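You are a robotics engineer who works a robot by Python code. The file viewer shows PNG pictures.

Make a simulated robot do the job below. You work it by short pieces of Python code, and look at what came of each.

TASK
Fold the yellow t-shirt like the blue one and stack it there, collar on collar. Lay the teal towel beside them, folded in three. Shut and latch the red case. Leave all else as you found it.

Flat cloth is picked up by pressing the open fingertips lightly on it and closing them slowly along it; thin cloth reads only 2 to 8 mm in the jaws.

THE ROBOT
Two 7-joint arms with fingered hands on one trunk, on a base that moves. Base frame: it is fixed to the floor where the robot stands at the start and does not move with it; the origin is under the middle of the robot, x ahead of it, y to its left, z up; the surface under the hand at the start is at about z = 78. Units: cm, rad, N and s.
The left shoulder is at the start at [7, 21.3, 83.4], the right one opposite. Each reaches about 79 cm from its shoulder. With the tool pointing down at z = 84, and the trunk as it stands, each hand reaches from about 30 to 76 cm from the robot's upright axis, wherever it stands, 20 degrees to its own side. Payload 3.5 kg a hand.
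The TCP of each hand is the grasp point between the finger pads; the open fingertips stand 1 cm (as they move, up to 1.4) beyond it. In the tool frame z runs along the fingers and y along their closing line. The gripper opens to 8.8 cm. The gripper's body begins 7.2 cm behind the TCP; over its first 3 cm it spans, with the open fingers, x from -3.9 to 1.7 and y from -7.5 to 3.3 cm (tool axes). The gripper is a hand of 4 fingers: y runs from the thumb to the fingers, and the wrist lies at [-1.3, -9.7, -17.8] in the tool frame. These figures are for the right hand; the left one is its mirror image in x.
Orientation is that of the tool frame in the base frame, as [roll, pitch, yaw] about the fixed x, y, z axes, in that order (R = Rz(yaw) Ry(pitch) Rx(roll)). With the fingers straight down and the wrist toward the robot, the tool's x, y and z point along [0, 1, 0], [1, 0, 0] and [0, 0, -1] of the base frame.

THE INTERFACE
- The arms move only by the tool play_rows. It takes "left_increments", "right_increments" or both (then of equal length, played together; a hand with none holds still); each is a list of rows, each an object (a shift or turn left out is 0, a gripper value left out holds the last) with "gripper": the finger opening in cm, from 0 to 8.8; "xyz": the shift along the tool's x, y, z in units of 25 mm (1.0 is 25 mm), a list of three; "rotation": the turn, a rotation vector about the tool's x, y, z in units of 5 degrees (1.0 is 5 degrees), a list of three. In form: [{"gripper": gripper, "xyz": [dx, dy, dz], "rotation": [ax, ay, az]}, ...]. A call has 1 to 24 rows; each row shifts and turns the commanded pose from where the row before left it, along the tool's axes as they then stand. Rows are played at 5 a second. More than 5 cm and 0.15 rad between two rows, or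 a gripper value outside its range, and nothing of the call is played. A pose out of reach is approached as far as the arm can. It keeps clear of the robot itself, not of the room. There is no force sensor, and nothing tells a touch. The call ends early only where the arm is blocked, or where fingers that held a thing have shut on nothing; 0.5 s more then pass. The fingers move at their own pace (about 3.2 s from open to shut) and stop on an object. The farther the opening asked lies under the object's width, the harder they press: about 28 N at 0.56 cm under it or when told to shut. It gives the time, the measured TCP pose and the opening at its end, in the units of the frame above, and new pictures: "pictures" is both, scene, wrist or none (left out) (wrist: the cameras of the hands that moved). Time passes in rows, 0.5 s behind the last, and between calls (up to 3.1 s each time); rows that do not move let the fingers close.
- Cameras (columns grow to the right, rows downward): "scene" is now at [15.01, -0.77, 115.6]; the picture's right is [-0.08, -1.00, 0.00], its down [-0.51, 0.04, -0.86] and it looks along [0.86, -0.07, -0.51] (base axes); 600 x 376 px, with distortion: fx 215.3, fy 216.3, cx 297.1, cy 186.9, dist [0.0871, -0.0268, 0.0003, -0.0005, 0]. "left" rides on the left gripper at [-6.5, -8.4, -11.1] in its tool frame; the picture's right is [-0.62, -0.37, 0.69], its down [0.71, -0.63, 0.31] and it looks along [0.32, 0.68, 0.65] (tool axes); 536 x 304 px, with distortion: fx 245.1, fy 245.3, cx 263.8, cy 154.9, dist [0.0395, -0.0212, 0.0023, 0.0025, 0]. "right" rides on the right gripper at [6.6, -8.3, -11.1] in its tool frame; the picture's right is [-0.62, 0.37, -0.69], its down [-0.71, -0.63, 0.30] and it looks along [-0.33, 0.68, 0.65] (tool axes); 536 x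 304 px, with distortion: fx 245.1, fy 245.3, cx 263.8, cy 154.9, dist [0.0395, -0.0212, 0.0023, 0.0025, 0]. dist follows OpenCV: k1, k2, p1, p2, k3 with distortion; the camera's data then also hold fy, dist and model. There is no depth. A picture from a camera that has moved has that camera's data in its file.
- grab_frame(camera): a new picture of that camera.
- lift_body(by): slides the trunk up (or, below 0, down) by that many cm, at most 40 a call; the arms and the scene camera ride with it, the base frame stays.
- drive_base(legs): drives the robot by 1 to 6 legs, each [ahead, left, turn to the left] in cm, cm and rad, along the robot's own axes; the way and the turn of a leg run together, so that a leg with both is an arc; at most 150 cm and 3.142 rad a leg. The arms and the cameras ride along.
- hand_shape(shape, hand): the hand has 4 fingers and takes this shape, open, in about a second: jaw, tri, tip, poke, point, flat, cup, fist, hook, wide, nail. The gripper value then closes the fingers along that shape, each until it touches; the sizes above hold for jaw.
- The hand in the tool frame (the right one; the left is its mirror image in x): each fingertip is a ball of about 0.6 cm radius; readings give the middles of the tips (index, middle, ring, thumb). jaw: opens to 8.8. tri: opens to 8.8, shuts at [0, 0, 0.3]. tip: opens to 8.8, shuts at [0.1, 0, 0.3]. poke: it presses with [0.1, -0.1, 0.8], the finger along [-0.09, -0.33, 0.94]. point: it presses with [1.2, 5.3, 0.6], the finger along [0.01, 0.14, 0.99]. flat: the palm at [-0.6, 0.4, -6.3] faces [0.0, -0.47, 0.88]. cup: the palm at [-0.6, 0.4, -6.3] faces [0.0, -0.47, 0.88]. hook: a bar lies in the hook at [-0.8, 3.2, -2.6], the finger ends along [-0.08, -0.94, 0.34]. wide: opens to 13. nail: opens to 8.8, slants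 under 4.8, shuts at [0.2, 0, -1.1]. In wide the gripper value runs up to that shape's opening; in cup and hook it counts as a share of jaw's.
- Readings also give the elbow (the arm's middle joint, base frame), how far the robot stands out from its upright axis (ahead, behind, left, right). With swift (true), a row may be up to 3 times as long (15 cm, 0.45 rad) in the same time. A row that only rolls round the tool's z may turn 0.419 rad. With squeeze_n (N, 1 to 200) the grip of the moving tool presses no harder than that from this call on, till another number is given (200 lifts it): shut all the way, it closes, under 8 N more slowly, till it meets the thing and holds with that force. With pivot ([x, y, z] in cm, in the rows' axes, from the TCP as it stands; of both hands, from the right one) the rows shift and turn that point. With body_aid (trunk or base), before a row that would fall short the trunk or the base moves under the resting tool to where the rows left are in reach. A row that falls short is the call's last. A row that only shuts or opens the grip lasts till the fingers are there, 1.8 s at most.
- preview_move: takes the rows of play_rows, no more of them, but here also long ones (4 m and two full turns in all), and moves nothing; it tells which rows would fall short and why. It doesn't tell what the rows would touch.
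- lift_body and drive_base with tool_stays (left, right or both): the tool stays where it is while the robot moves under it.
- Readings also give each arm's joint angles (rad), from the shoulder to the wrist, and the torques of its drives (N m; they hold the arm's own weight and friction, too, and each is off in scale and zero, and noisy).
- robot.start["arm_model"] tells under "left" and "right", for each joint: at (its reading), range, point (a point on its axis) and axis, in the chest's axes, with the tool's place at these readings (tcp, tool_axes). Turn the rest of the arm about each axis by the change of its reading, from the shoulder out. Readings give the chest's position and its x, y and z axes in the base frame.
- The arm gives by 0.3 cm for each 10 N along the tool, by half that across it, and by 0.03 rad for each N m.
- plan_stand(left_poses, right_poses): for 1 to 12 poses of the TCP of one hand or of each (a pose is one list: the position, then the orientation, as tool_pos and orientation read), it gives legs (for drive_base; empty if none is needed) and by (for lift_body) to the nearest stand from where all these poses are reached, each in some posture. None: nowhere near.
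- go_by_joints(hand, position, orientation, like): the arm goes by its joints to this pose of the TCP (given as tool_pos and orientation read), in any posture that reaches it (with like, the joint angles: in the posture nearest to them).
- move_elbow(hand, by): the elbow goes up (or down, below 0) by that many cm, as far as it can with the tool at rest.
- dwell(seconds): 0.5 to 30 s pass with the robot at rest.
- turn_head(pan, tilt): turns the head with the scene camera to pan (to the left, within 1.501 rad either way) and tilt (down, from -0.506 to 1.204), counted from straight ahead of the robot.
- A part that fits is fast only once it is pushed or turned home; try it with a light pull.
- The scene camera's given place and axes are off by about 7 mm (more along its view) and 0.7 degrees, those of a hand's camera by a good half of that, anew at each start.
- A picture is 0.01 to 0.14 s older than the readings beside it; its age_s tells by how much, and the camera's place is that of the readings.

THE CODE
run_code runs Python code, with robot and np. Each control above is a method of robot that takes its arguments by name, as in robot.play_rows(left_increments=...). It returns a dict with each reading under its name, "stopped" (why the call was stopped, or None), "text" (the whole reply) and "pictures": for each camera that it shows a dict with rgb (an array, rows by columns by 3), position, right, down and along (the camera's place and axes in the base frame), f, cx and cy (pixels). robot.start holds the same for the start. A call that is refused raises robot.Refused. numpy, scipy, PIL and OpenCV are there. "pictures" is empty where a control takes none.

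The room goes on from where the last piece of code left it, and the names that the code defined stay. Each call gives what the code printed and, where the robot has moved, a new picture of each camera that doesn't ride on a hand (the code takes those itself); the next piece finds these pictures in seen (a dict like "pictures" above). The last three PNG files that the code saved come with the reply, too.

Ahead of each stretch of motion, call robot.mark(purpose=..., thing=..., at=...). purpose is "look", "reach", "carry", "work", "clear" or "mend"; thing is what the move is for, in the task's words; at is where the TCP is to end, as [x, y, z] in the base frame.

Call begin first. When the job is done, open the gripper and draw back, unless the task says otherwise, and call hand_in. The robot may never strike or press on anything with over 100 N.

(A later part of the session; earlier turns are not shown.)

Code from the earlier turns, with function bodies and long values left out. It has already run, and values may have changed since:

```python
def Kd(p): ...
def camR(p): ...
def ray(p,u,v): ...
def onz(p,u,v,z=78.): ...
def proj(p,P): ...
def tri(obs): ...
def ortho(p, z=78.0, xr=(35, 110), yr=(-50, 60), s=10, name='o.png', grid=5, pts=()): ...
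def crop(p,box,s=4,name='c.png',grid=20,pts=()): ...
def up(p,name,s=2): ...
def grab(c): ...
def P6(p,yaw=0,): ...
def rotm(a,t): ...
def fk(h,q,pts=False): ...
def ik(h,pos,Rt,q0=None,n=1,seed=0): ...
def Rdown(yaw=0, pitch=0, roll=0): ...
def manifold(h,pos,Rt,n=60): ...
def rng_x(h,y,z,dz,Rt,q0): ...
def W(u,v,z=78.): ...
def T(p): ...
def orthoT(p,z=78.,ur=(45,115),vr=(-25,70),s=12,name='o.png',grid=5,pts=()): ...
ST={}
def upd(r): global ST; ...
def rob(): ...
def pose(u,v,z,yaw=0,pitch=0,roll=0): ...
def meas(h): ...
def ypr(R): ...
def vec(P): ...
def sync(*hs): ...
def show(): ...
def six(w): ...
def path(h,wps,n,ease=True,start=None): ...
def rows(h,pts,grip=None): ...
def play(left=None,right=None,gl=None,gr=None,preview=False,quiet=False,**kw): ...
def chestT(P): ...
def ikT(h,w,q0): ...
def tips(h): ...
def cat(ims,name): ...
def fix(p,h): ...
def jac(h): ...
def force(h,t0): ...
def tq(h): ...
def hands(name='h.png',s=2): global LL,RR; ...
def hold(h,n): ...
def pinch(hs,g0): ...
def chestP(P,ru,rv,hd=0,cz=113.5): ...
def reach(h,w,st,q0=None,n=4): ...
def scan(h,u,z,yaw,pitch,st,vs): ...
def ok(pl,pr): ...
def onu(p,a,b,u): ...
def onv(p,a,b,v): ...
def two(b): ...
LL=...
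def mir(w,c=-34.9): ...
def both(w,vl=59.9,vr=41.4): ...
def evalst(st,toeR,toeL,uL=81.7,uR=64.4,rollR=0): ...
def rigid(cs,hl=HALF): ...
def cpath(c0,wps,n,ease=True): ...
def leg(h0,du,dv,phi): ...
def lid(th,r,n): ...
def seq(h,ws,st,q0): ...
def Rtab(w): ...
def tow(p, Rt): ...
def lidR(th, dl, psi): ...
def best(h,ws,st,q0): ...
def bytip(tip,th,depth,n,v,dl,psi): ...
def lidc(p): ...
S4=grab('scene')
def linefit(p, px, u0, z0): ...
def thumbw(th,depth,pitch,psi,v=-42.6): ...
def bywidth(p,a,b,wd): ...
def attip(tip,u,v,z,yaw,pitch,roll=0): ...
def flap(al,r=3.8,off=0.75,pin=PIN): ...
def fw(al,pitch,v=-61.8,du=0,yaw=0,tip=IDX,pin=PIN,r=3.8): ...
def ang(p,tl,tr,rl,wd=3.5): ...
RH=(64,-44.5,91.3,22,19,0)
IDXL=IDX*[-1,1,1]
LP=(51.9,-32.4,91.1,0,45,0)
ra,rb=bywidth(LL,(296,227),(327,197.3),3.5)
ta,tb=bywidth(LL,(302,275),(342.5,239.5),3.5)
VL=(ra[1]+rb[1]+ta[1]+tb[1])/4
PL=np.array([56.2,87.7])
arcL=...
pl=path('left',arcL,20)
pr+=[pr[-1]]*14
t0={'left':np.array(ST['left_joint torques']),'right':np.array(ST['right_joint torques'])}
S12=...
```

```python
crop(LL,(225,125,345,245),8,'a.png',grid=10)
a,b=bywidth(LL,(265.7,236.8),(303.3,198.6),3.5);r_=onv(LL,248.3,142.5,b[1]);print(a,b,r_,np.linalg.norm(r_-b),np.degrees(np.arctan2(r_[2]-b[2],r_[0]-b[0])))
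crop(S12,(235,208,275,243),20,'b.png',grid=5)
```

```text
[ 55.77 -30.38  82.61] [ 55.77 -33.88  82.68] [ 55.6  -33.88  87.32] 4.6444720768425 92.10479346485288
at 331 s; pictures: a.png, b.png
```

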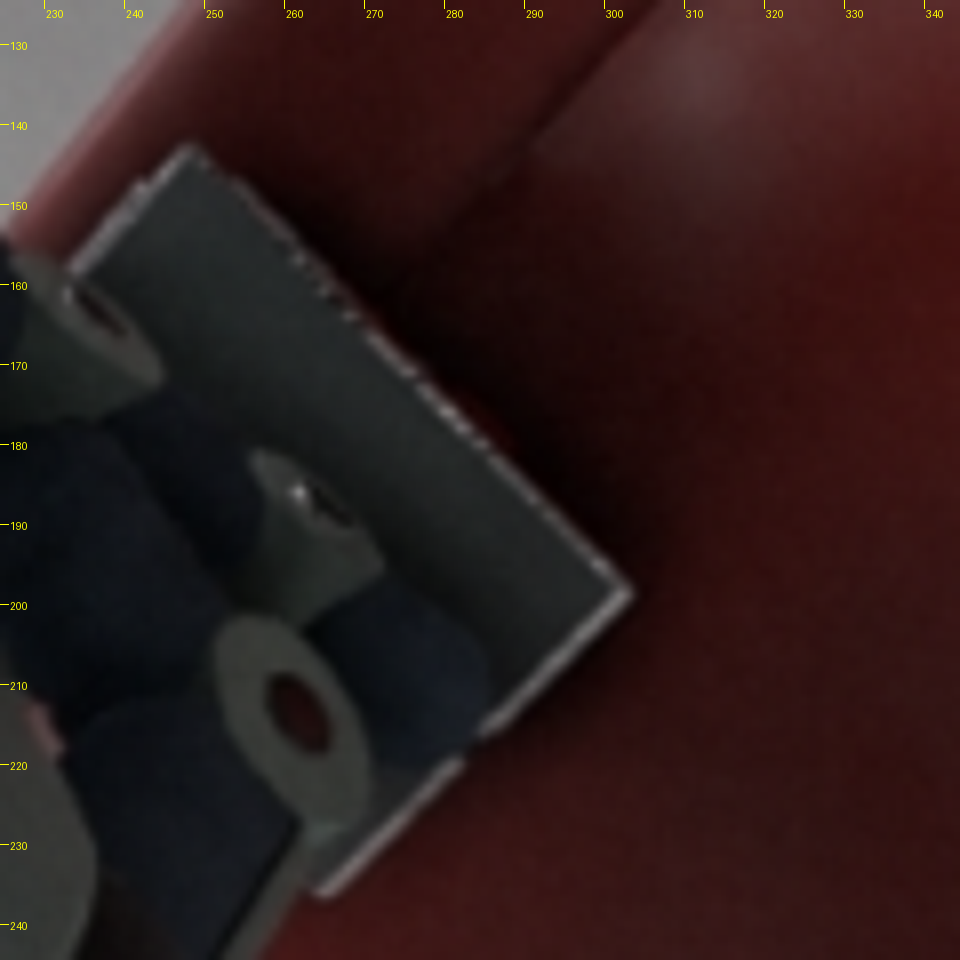

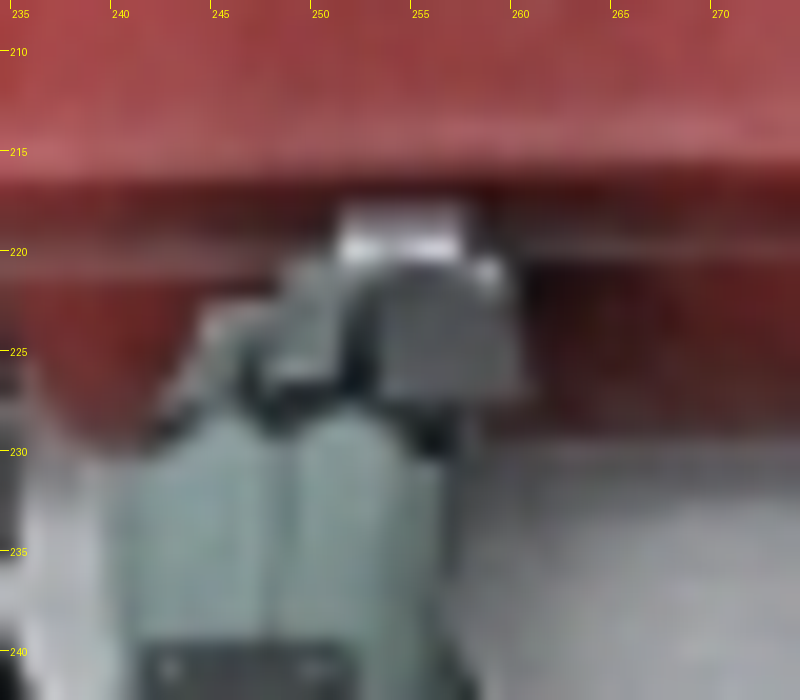

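```python
def camat(h,w):
    p0=LL if h=='left' else RR
    pm,Rm=meas(h);p,R=pose(*six(w));M=R@Rm.T;q=dict(p0)
    q['position']=p+M@(np.array(p0['position'])-pm)
    for k in('right','down','along'): q[k]=M@np.array(p0[k])
    return q
LT=[W(55.8,-33.9,87.4),W(55.8,-33.9,82.7),W(55.8,-30.4,82.7)]
for w in[(62,-45,92,25,19,0),(60,-46,92,30,20,0),(58,-47,92.5,35,20,0),(56,-49,92.5,35,22,0),(54,-51,93,35,20,0),(52,-54,93,35,20,0)]:
    c=camat('right',w);print(w,T(c['position']).round(1),proj(c,LT).round(0).tolist())
```

```text
(62, -45, 92, 25, 19, 0) [ 48.6 -44.6 100.1] [[13.0, 75.0], [-17.0, 125.0], [-39.0, 76.0]]
(60, -46, 92, 30, 20, 0) [ 46.5 -46.9  99.9] [[67.0, 64.0], [34.0, 108.0], [18.0, 67.0]]
(58, -47, 92.5, 35, 20, 0) [ 44.6 -49.1 100.4] [[106.0, 68.0], [75.0, 104.0], [64.0, 71.0]]
(56, -49, 92.5, 35, 22, 0) [ 42.4 -51.2 100. ] [[120.0, 59.0], [90.0, 93.0], [79.0, 64.0]]
(54, -51, 93, 35, 20, 0) [ 40.6 -53.1 100.9] [[134.0, 52.0], [107.0, 82.0], [97.0, 55.0]]
(52, -54, 93, 35, 20, 0) [ 38.6 -56.1 100.9] [[142.0, 37.0], [118.0, 66.0], [108.0, 42.0]]
at 331 s; pictures: none, as the robot has not moved
```

```python
pl=path('left',[(53,-32,84.6,0,57,0),(50.3,-31.2,87,-3,50,0)],10)
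pr=hold('right',2)+path('right',[(63.2,-44.7,91.2,24,19,0),(58,-47.2,92.6,34,20,0)],8)
if ok(pl,pr):
    robot.mark(purpose='clear',thing='red case',at=[float(x) for x in W(50.3,-31.2,87)])
    play(pl,pr)
    hands();S13=grab('scene')
    crop(RR,(40,30,150,130),9,'a.png',grid=10)
    crop(S13,(220,140,380,245),6,'b.png',grid=10)
```

```text
left meas [ 50.23 -31.24  86.99  -2.68  50.11   0.  ] cmd [ 50.3 -31.2  87.   -3.   50.    0. ] grip 0.0 
    q [1.426, -0.192, -0.12, 1.89, -0.401, 2.0, -0.267] tq [10.52, -0.23, -0.83, 1.28, -0.12, 0.73, -0.11]
right meas [ 57.9  -47.26  92.7   33.93  20.32   0.  ] cmd [ 58.  -47.2  92.6  34.   20.   -0. ] grip 0.0 
    q [0.674, 0.531, 2.131, 1.817, 0.38, 0.752, -2.058] tq [13.27, -0.58, 4.85, 2.74, -0.79, -0.34, 0.1]
t 333.6 robot [  4.84 -46.52  -0.01] chest z 125.29 stopped None
at 334 s; pictures: scene, r.png, a.png, b.png
```

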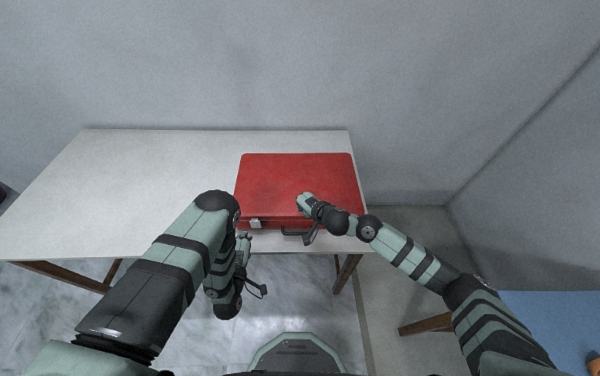

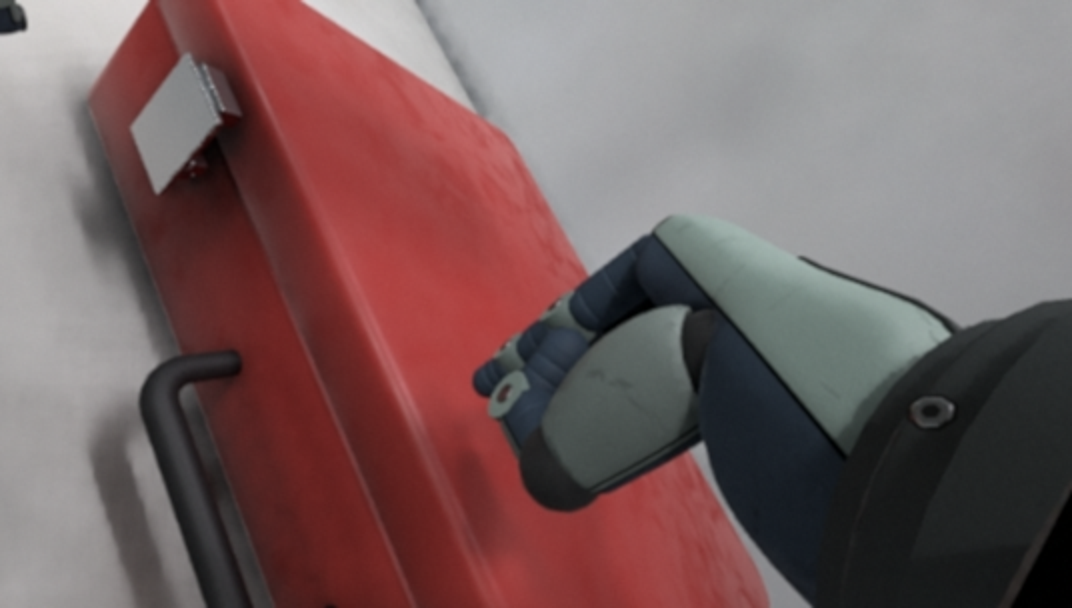

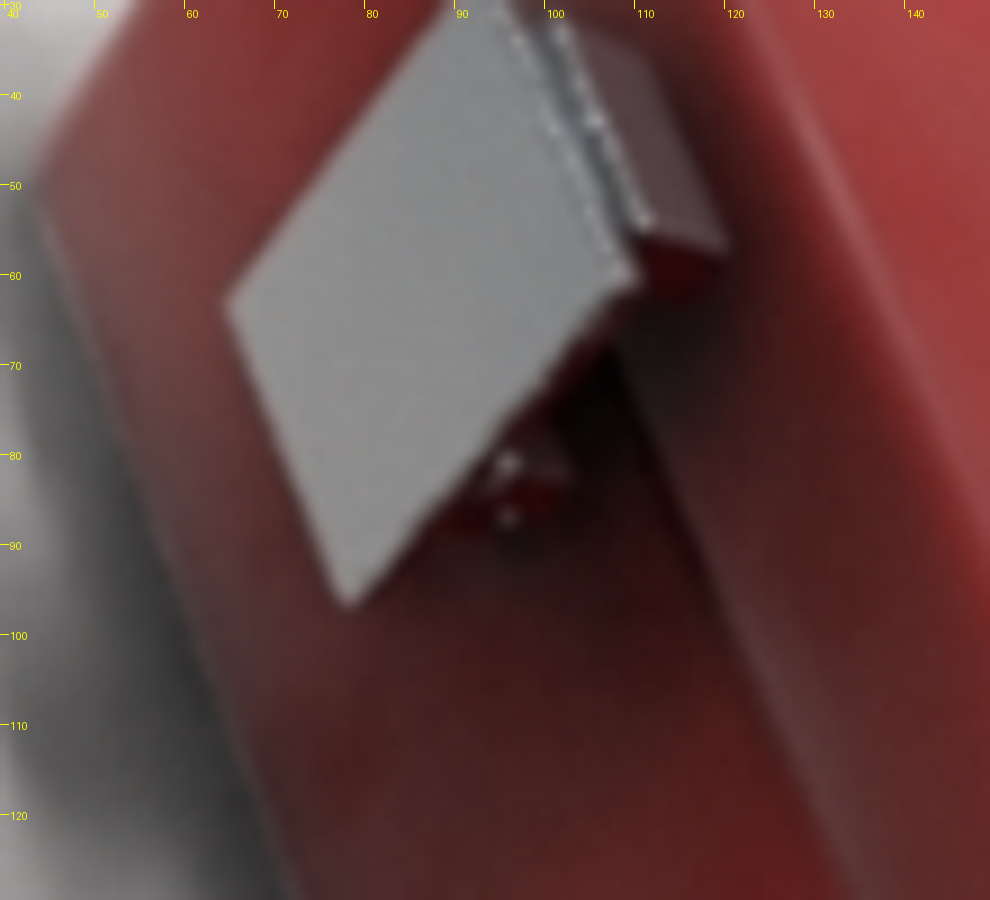

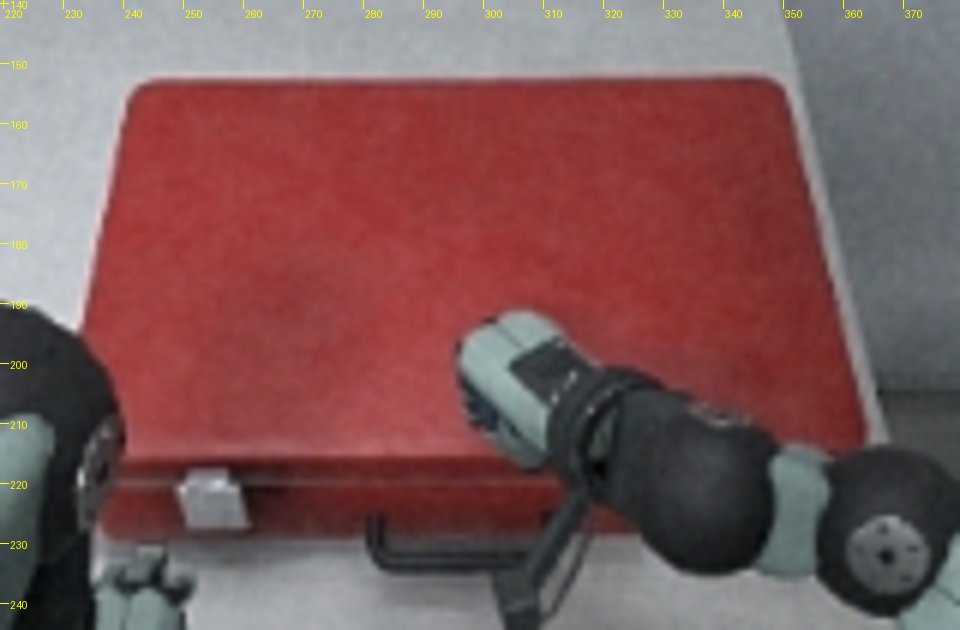

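```python
a,b=bywidth(RR,(64.5,63.3),(78,97.3),3.5);r_=onv(RR,109,60.5,b[1]);print(a,b,r_,np.linalg.norm(r_-b),np.degrees(np.arctan2(r_[2]-b[2],r_[0]-b[0])))
LF=(44,-26,97,-8,20,0);RF=(44,-66,97,15,15,0)
pl=path('left',[(47,-29,91,-5,38,0),LF],14);pr=path('right',[(50,-55,95,28,19,0),RF],14)
print(ok(pl,pr))
```

```text
[ 55.85 -30.42  83.59] [ 55.91 -33.92  83.64] [ 55.92 -33.92  88.23] 4.589179674717553 89.91626697769395
left hand would fall short: row 13, 14 (row 13: joint 2, 4 at its end (1 is at the shoulder); short by 0.8 cm and 0.035 rad; the last pose is in reach with the trunk moved by -35.0 cm; with body_aid the robot looks for a place from which the rows are in reach)
right hand would fall short: row 14 (row 14: joint 4 at its end (1 is at the shoulder); short by 0.6 cm and 0.017 rad; the last pose is in reach with the trunk moved by -30.0 cm; with body_aid the robot looks for a place from which the rows are in reach)
left fingertips at the last pose, as now bent (base frame): [[35.0, -37.4, 96.7], [33.8, -35.8, 100.6], [33.9, -34.4, 101.1], [33.5, -37.1, 100.0]]
right fingertips at the last pose, as now bent (base frame): [[24.0, -75.4, 96.8], [22.5, -76.3, 100.8], [22.0, -77.6, 101.3], [22.7, -75.0, 100.3]]
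False
at 334 s; pictures: scene
```

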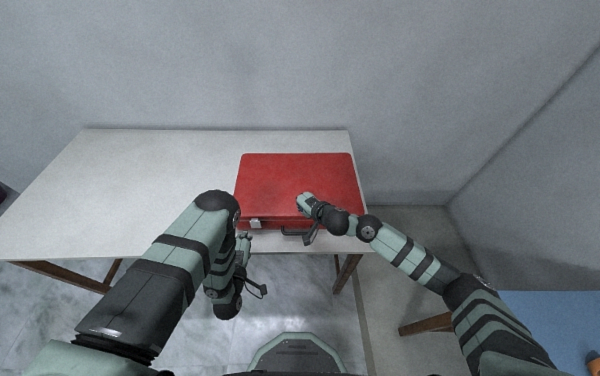

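```python
done=False
for LF,RF in[((45,-22,95,-14,12,0),(45,-68,95,18,12,0)),((46,-22,94,-14,10,0),(46,-68,94,20,10,0)),((47,-21,94,-18,8,0),(47,-68,94,22,8,0))]:
    pl=path('left',[(47.5,-27.5,90.5,-7,35,0),LF],14);pr=path('right',[(51,-55.5,94.5,28,17,0),RF],14)
    if ok(pl,pr):
        robot.mark(purpose='clear',thing='red case',at=[float(x) for x in W(*LF[:3])])
        play(pl,pr)
        upd(robot.hand_shape(shape='jaw',hand='left'));upd(robot.hand_shape(shape='jaw',hand='right'))
        done=True;break
show();print(done,ST['left_shape'],ST['right_shape'],ST['left_grip_width'],ST['right_grip_width'])
hands();S14=grab('scene');crop(S14,(215,140,385,260),6,'b.png',grid=10)
```

```text
left hand would fall short: row 14 (row 14: the arm would meet the robot's body; short by 0.4 cm and 0.017 rad; another posture of the arm reaches the last pose; with body_aid the robot looks for a place from which the rows are in reach)
left fingertips at the last pose, as now bent (base frame): [[37.0, -33.9, 94.7], [36.5, -32.4, 98.8], [36.8, -31.1, 99.4], [35.9, -33.6, 98.2]]
right fingertips at the last pose, as now bent (base frame): [[24.5, -77.6, 94.8], [23.2, -78.6, 98.9], [22.8, -79.9, 99.4], [23.3, -77.3, 98.4]]
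left hand would fall short: row 12, 13, 14 (row 12: the arm would meet the robot's body; short by 0.3 cm and 0.017 rad; another posture of the arm reaches the last pose; with body_aid the robot looks for a place from which the rows are in reach)
left fingertips at the last pose, as now bent (base frame): [[38.0, -34.1, 93.7], [37.6, -32.7, 97.9], [37.9, -31.4, 98.4], [37.0, -33.9, 97.3]]
right fingertips at the last pose, as now bent (base frame): [[25.4, -77.8, 93.8], [24.3, -78.9, 97.9], [24.0, -80.2, 98.5], [24.3, -77.6, 97.5]]
left hand would fall short: row 11, 12, 13, 14 (row 11: the arm would meet the robot's body; short by 0.5 cm and 0.035 rad; another posture of the arm reaches the last pose; with body_aid the robot looks for a place from which the rows are in reach)
left fingertips at the last pose, as now bent (base frame): [[39.2, -33.4, 93.7], [39.0, -32.1, 97.9], [39.4, -30.8, 98.4], [38.3, -33.2, 97.3]]
right fingertips at the last pose, as now bent (base frame): [[26.3, -78.1, 93.8], [25.4, -79.2, 98.0], [25.2, -80.5, 98.5], [25.4, -77.9, 97.5]]
left meas [ 50.23 -31.24  86.99  -2.68  50.11   0.  ] cmd [ 50.3 -31.2  87.   -3.   50.    0. ] grip 0.0 
    q [1.426, -0.192, -0.12, 1.89, -0.401, 2.0, -0.267] tq [10.52, -0.23, -0.83, 1.28, -0.12, 0.73, -0.11]
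right meas [ 57.9  -47.26  92.7   33.93  20.32   0.  ] cmd [ 58.  -47.2  92.6  34.   20.   -0. ] grip 0.0 
    q [0.674, 0.531, 2.131, 1.817, 0.38, 0.752, -2.058] tq [13.27, -0.58, 4.85, 2.74, -0.79, -0.34, 0.1]
t 333.6 robot [  4.84 -46.52  -0.01] chest z 125.29 stopped None
False poke poke 0.0 0.0
at 334 s; pictures: scene, l.png, r.png, b.png
```

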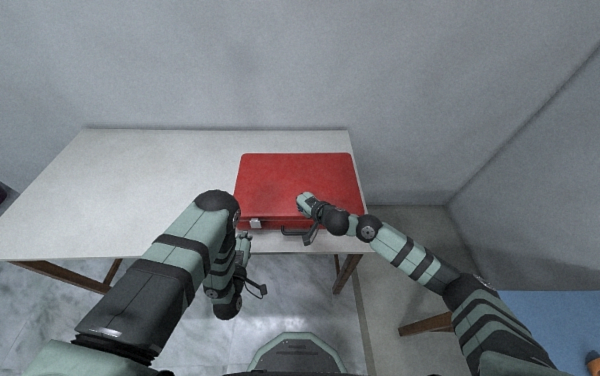

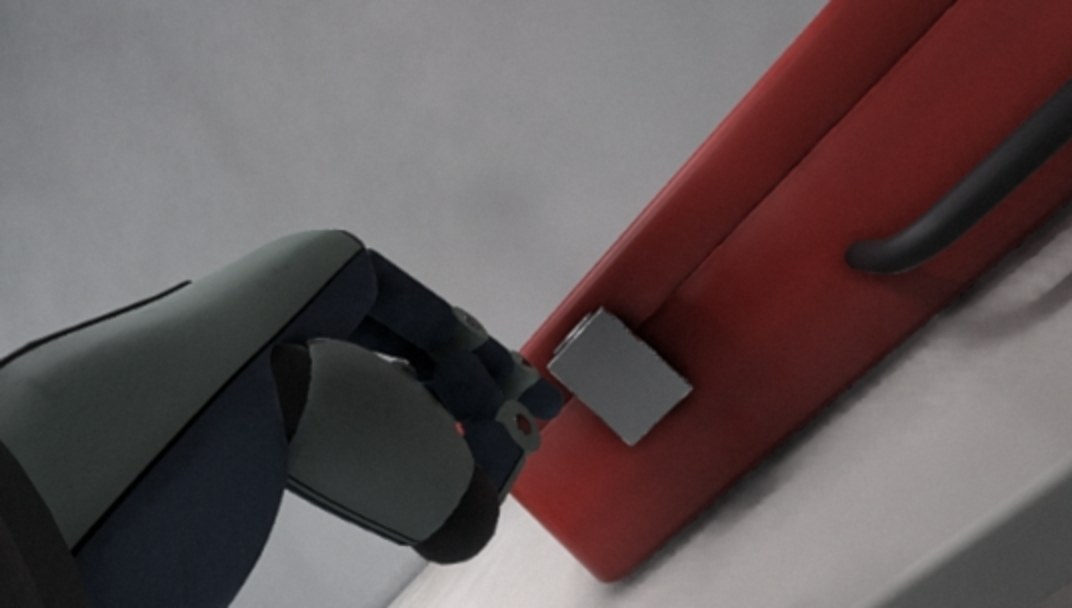

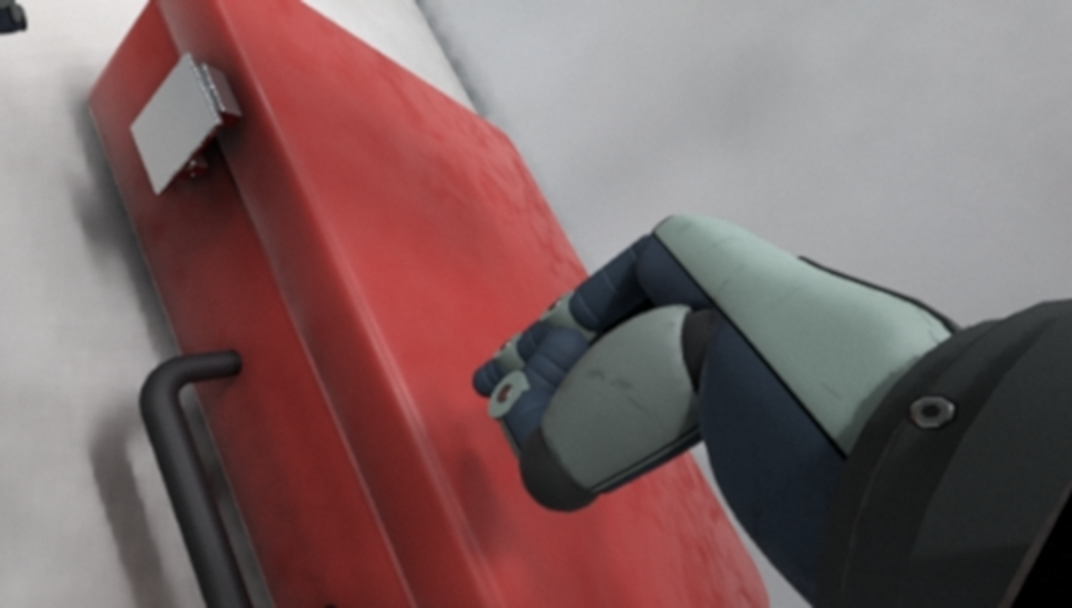

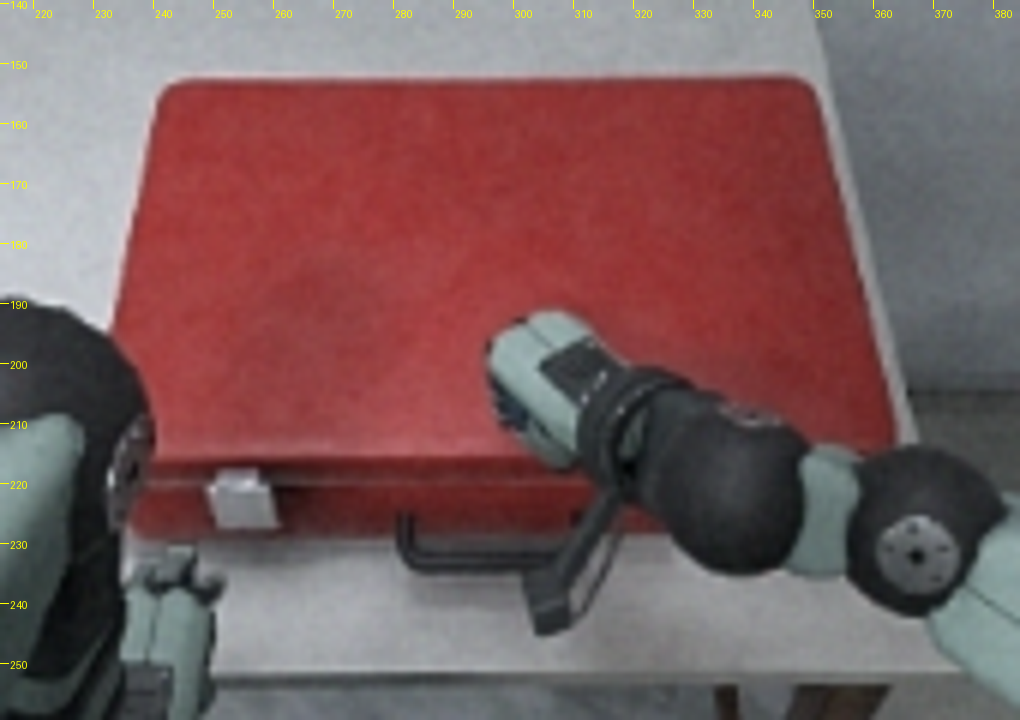

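```python
RF=(45,-68,95,18,12,0);pr=path('right',[(51,-55.5,94.5,28,17,0),RF],14)
for LF in[(46,-16,93,5,15,0),(47,-18,93,0,18,0),(46,-14,92,10,15,0),(47,-24,93,0,15,0),(46,-28,93,-5,15,0)]:
    pl=path('left',[(48.3,-28,89.5,-1,38,0),LF],14)
    if ok(pl,pr):
        robot.mark(purpose='clear',thing='red case',at=[float(x) for x in W(*LF[:3])])
        play(pl,pr)
        upd(robot.hand_shape(shape='jaw',hand='left'));upd(robot.hand_shape(shape='jaw',hand='right'))
        done=True;break
show();print(done,ST['left_shape'],ST['right_shape'],ST['left_grip_width'],ST['right_grip_width'])
hands();S14=grab('scene');crop(S14,(215,140,385,260),6,'b.png',grid=10)
```

```text
left meas [ 45.95 -16.1   92.96   4.89  15.39   0.18] cmd [ 46. -16.  93.   5.  15.   0.] grip 0.0 
    q [1.562, -0.38, -0.456, 2.327, 1.216, 1.503, 1.857] tq [11.04, -0.44, -3.47, 3.01, 0.62, -0.13, -0.09]
right meas [ 44.91 -68.02  95.04  18.29  12.3   -0.  ] cmd [ 45. -68.  95.  18.  12.   0.] grip 0.0 
    q [0.518, 1.374, 2.131, 2.424, 0.353, 0.761, -1.587] tq [6.5, 6.52, 4.27, 1.86, -0.94, -0.08, 0.05]
t 337.8 robot [  4.84 -46.52  -0.01] chest z 125.28 stopped None
left meas [ 45.95 -16.18  92.95   4.89  15.39   0.18] cmd [ 46. -16.  93.   5.  15.   0.] grip 8.16 
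    q [1.562, -0.382, -0.454, 2.328, 1.216, 1.501, 1.857] tq [10.69, 0.21, -3.83, 2.74, 0.65, -0.03, -0.09]
right meas [ 44.9  -68.05  95.04  18.29  12.3   -0.  ] cmd [ 45. -68.  95.  18.  12.   0.] grip 7.98 
    q [0.518, 1.374, 2.131, 2.424, 0.353, 0.761, -1.587] tq [6.62, 6.5, 4.27, 1.77, -0.93, -0.08, 0.09]
t 339.6 robot [  4.84 -46.52  -0.01] chest z 125.28 stopped None
True jaw jaw 8.16 7.98
at 341 s; pictures: scene, l.png, r.png, b.png
```

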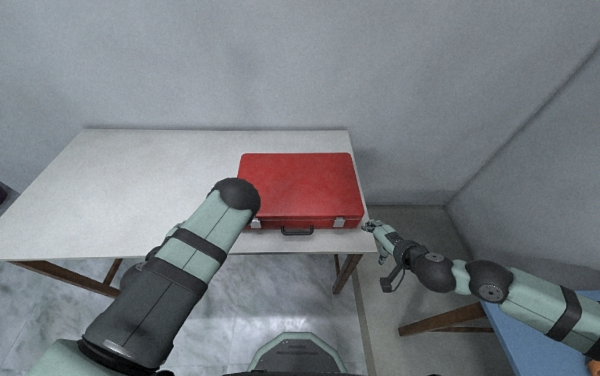

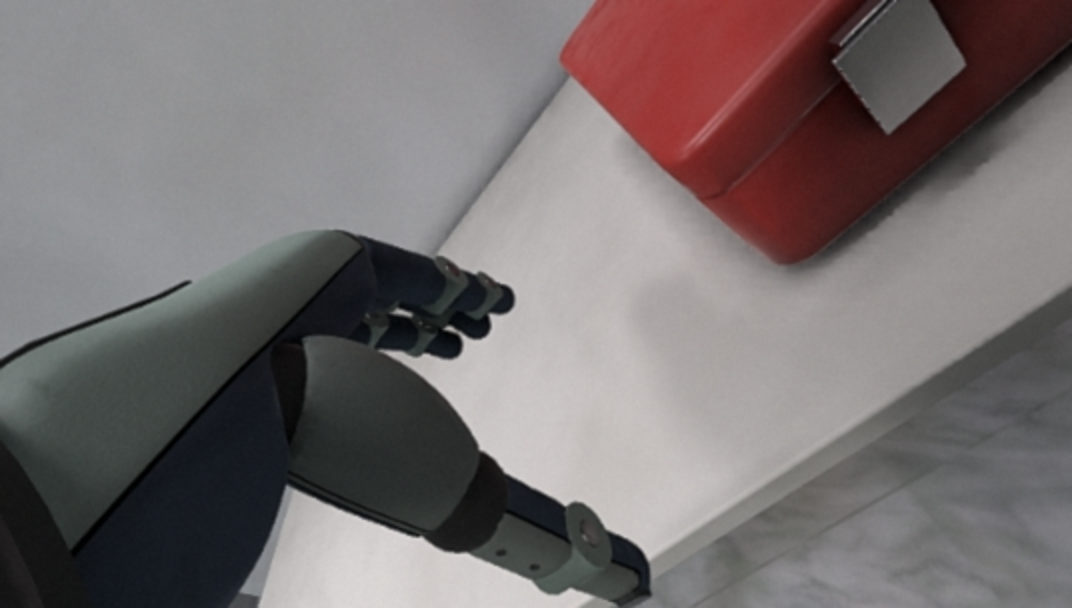

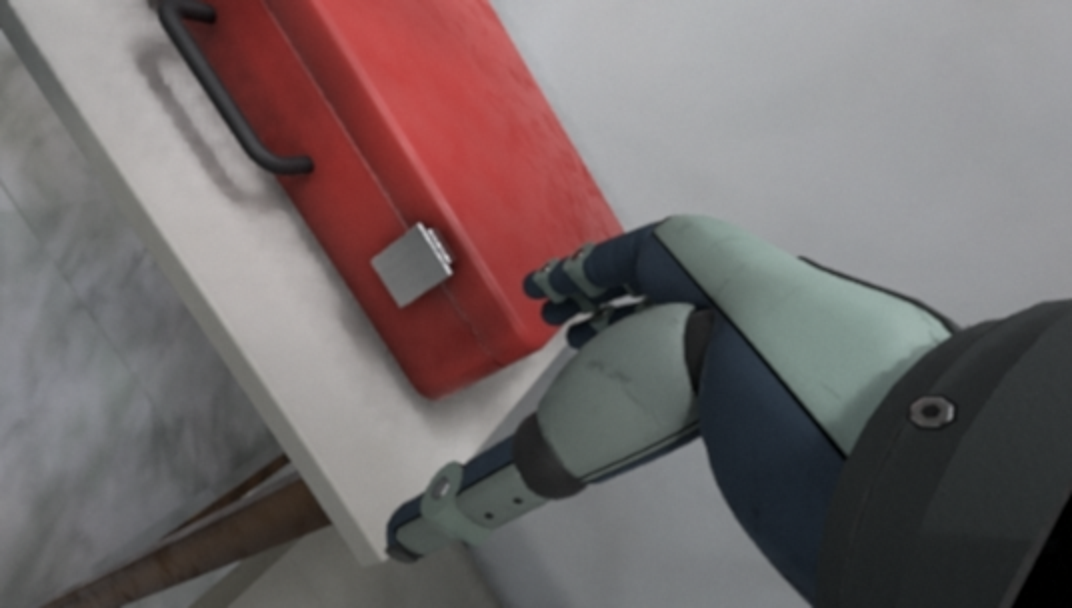

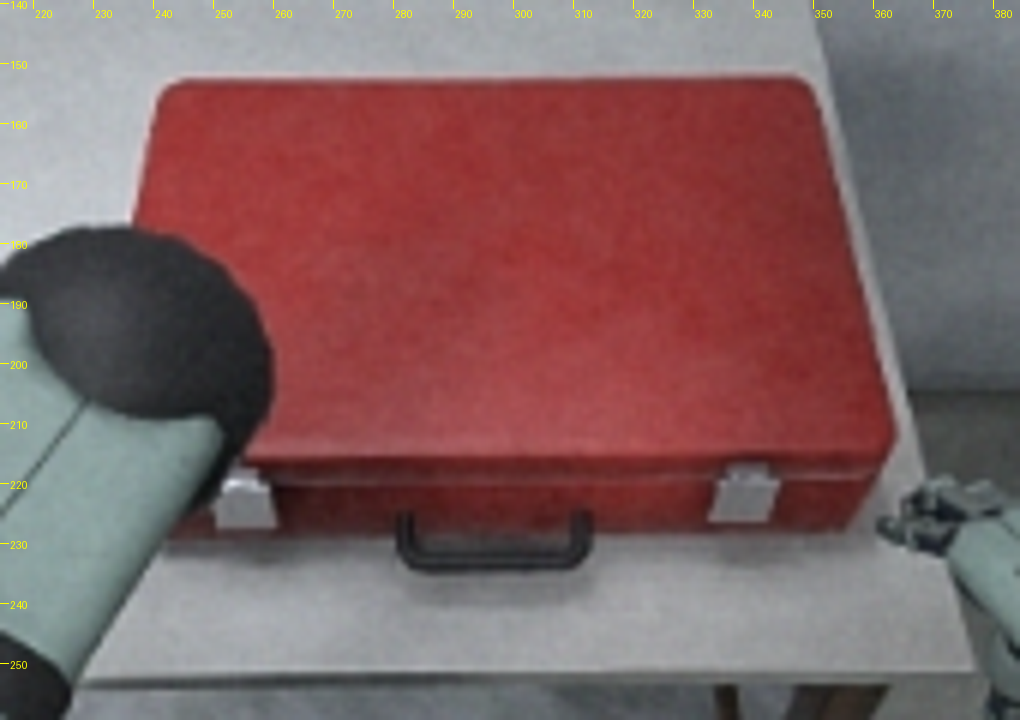

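```python
crop(RR,(175,100,240,165),14,'a.png',grid=10)
a,b=bywidth(RR,(185.8,131.3),(200.5,153.8),3.5);r_=onv(RR,210.3,111.5,a[1]);print(a,b,r_,np.linalg.norm(r_-a),np.degrees(np.arctan2(r_[2]-a[2],r_[0]-a[0])))
print('handle bar now',T(onz(S14,297,233.5,81.5)),'before',T(onz(S4,297,235,81.5)))
print(T(ST['right_elbow']),T(ST['left_elbow']))
```

```text
[ 57.4  -59.59  82.15] [ 57.43 -63.09  82.19] [ 57.31 -59.59  87.18] 5.031597866791579 90.98704518767536
handle bar now [ 53.98 -47.18  81.5 ] before [ 53.48 -47.13  81.5 ]
[ 16.8  -96.41 118.99] [ 39.81 -35.46 122.51]
at 341 s; pictures: a.png
```

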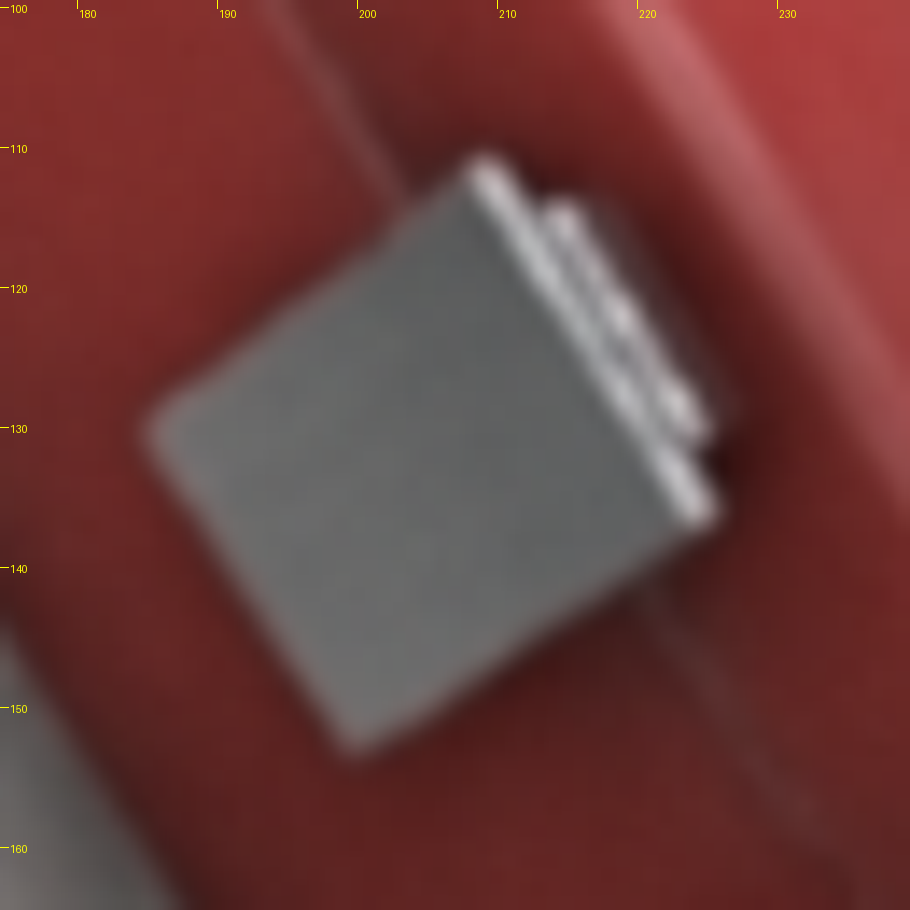

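Request:
hand_in()

```text
Handed in.
```

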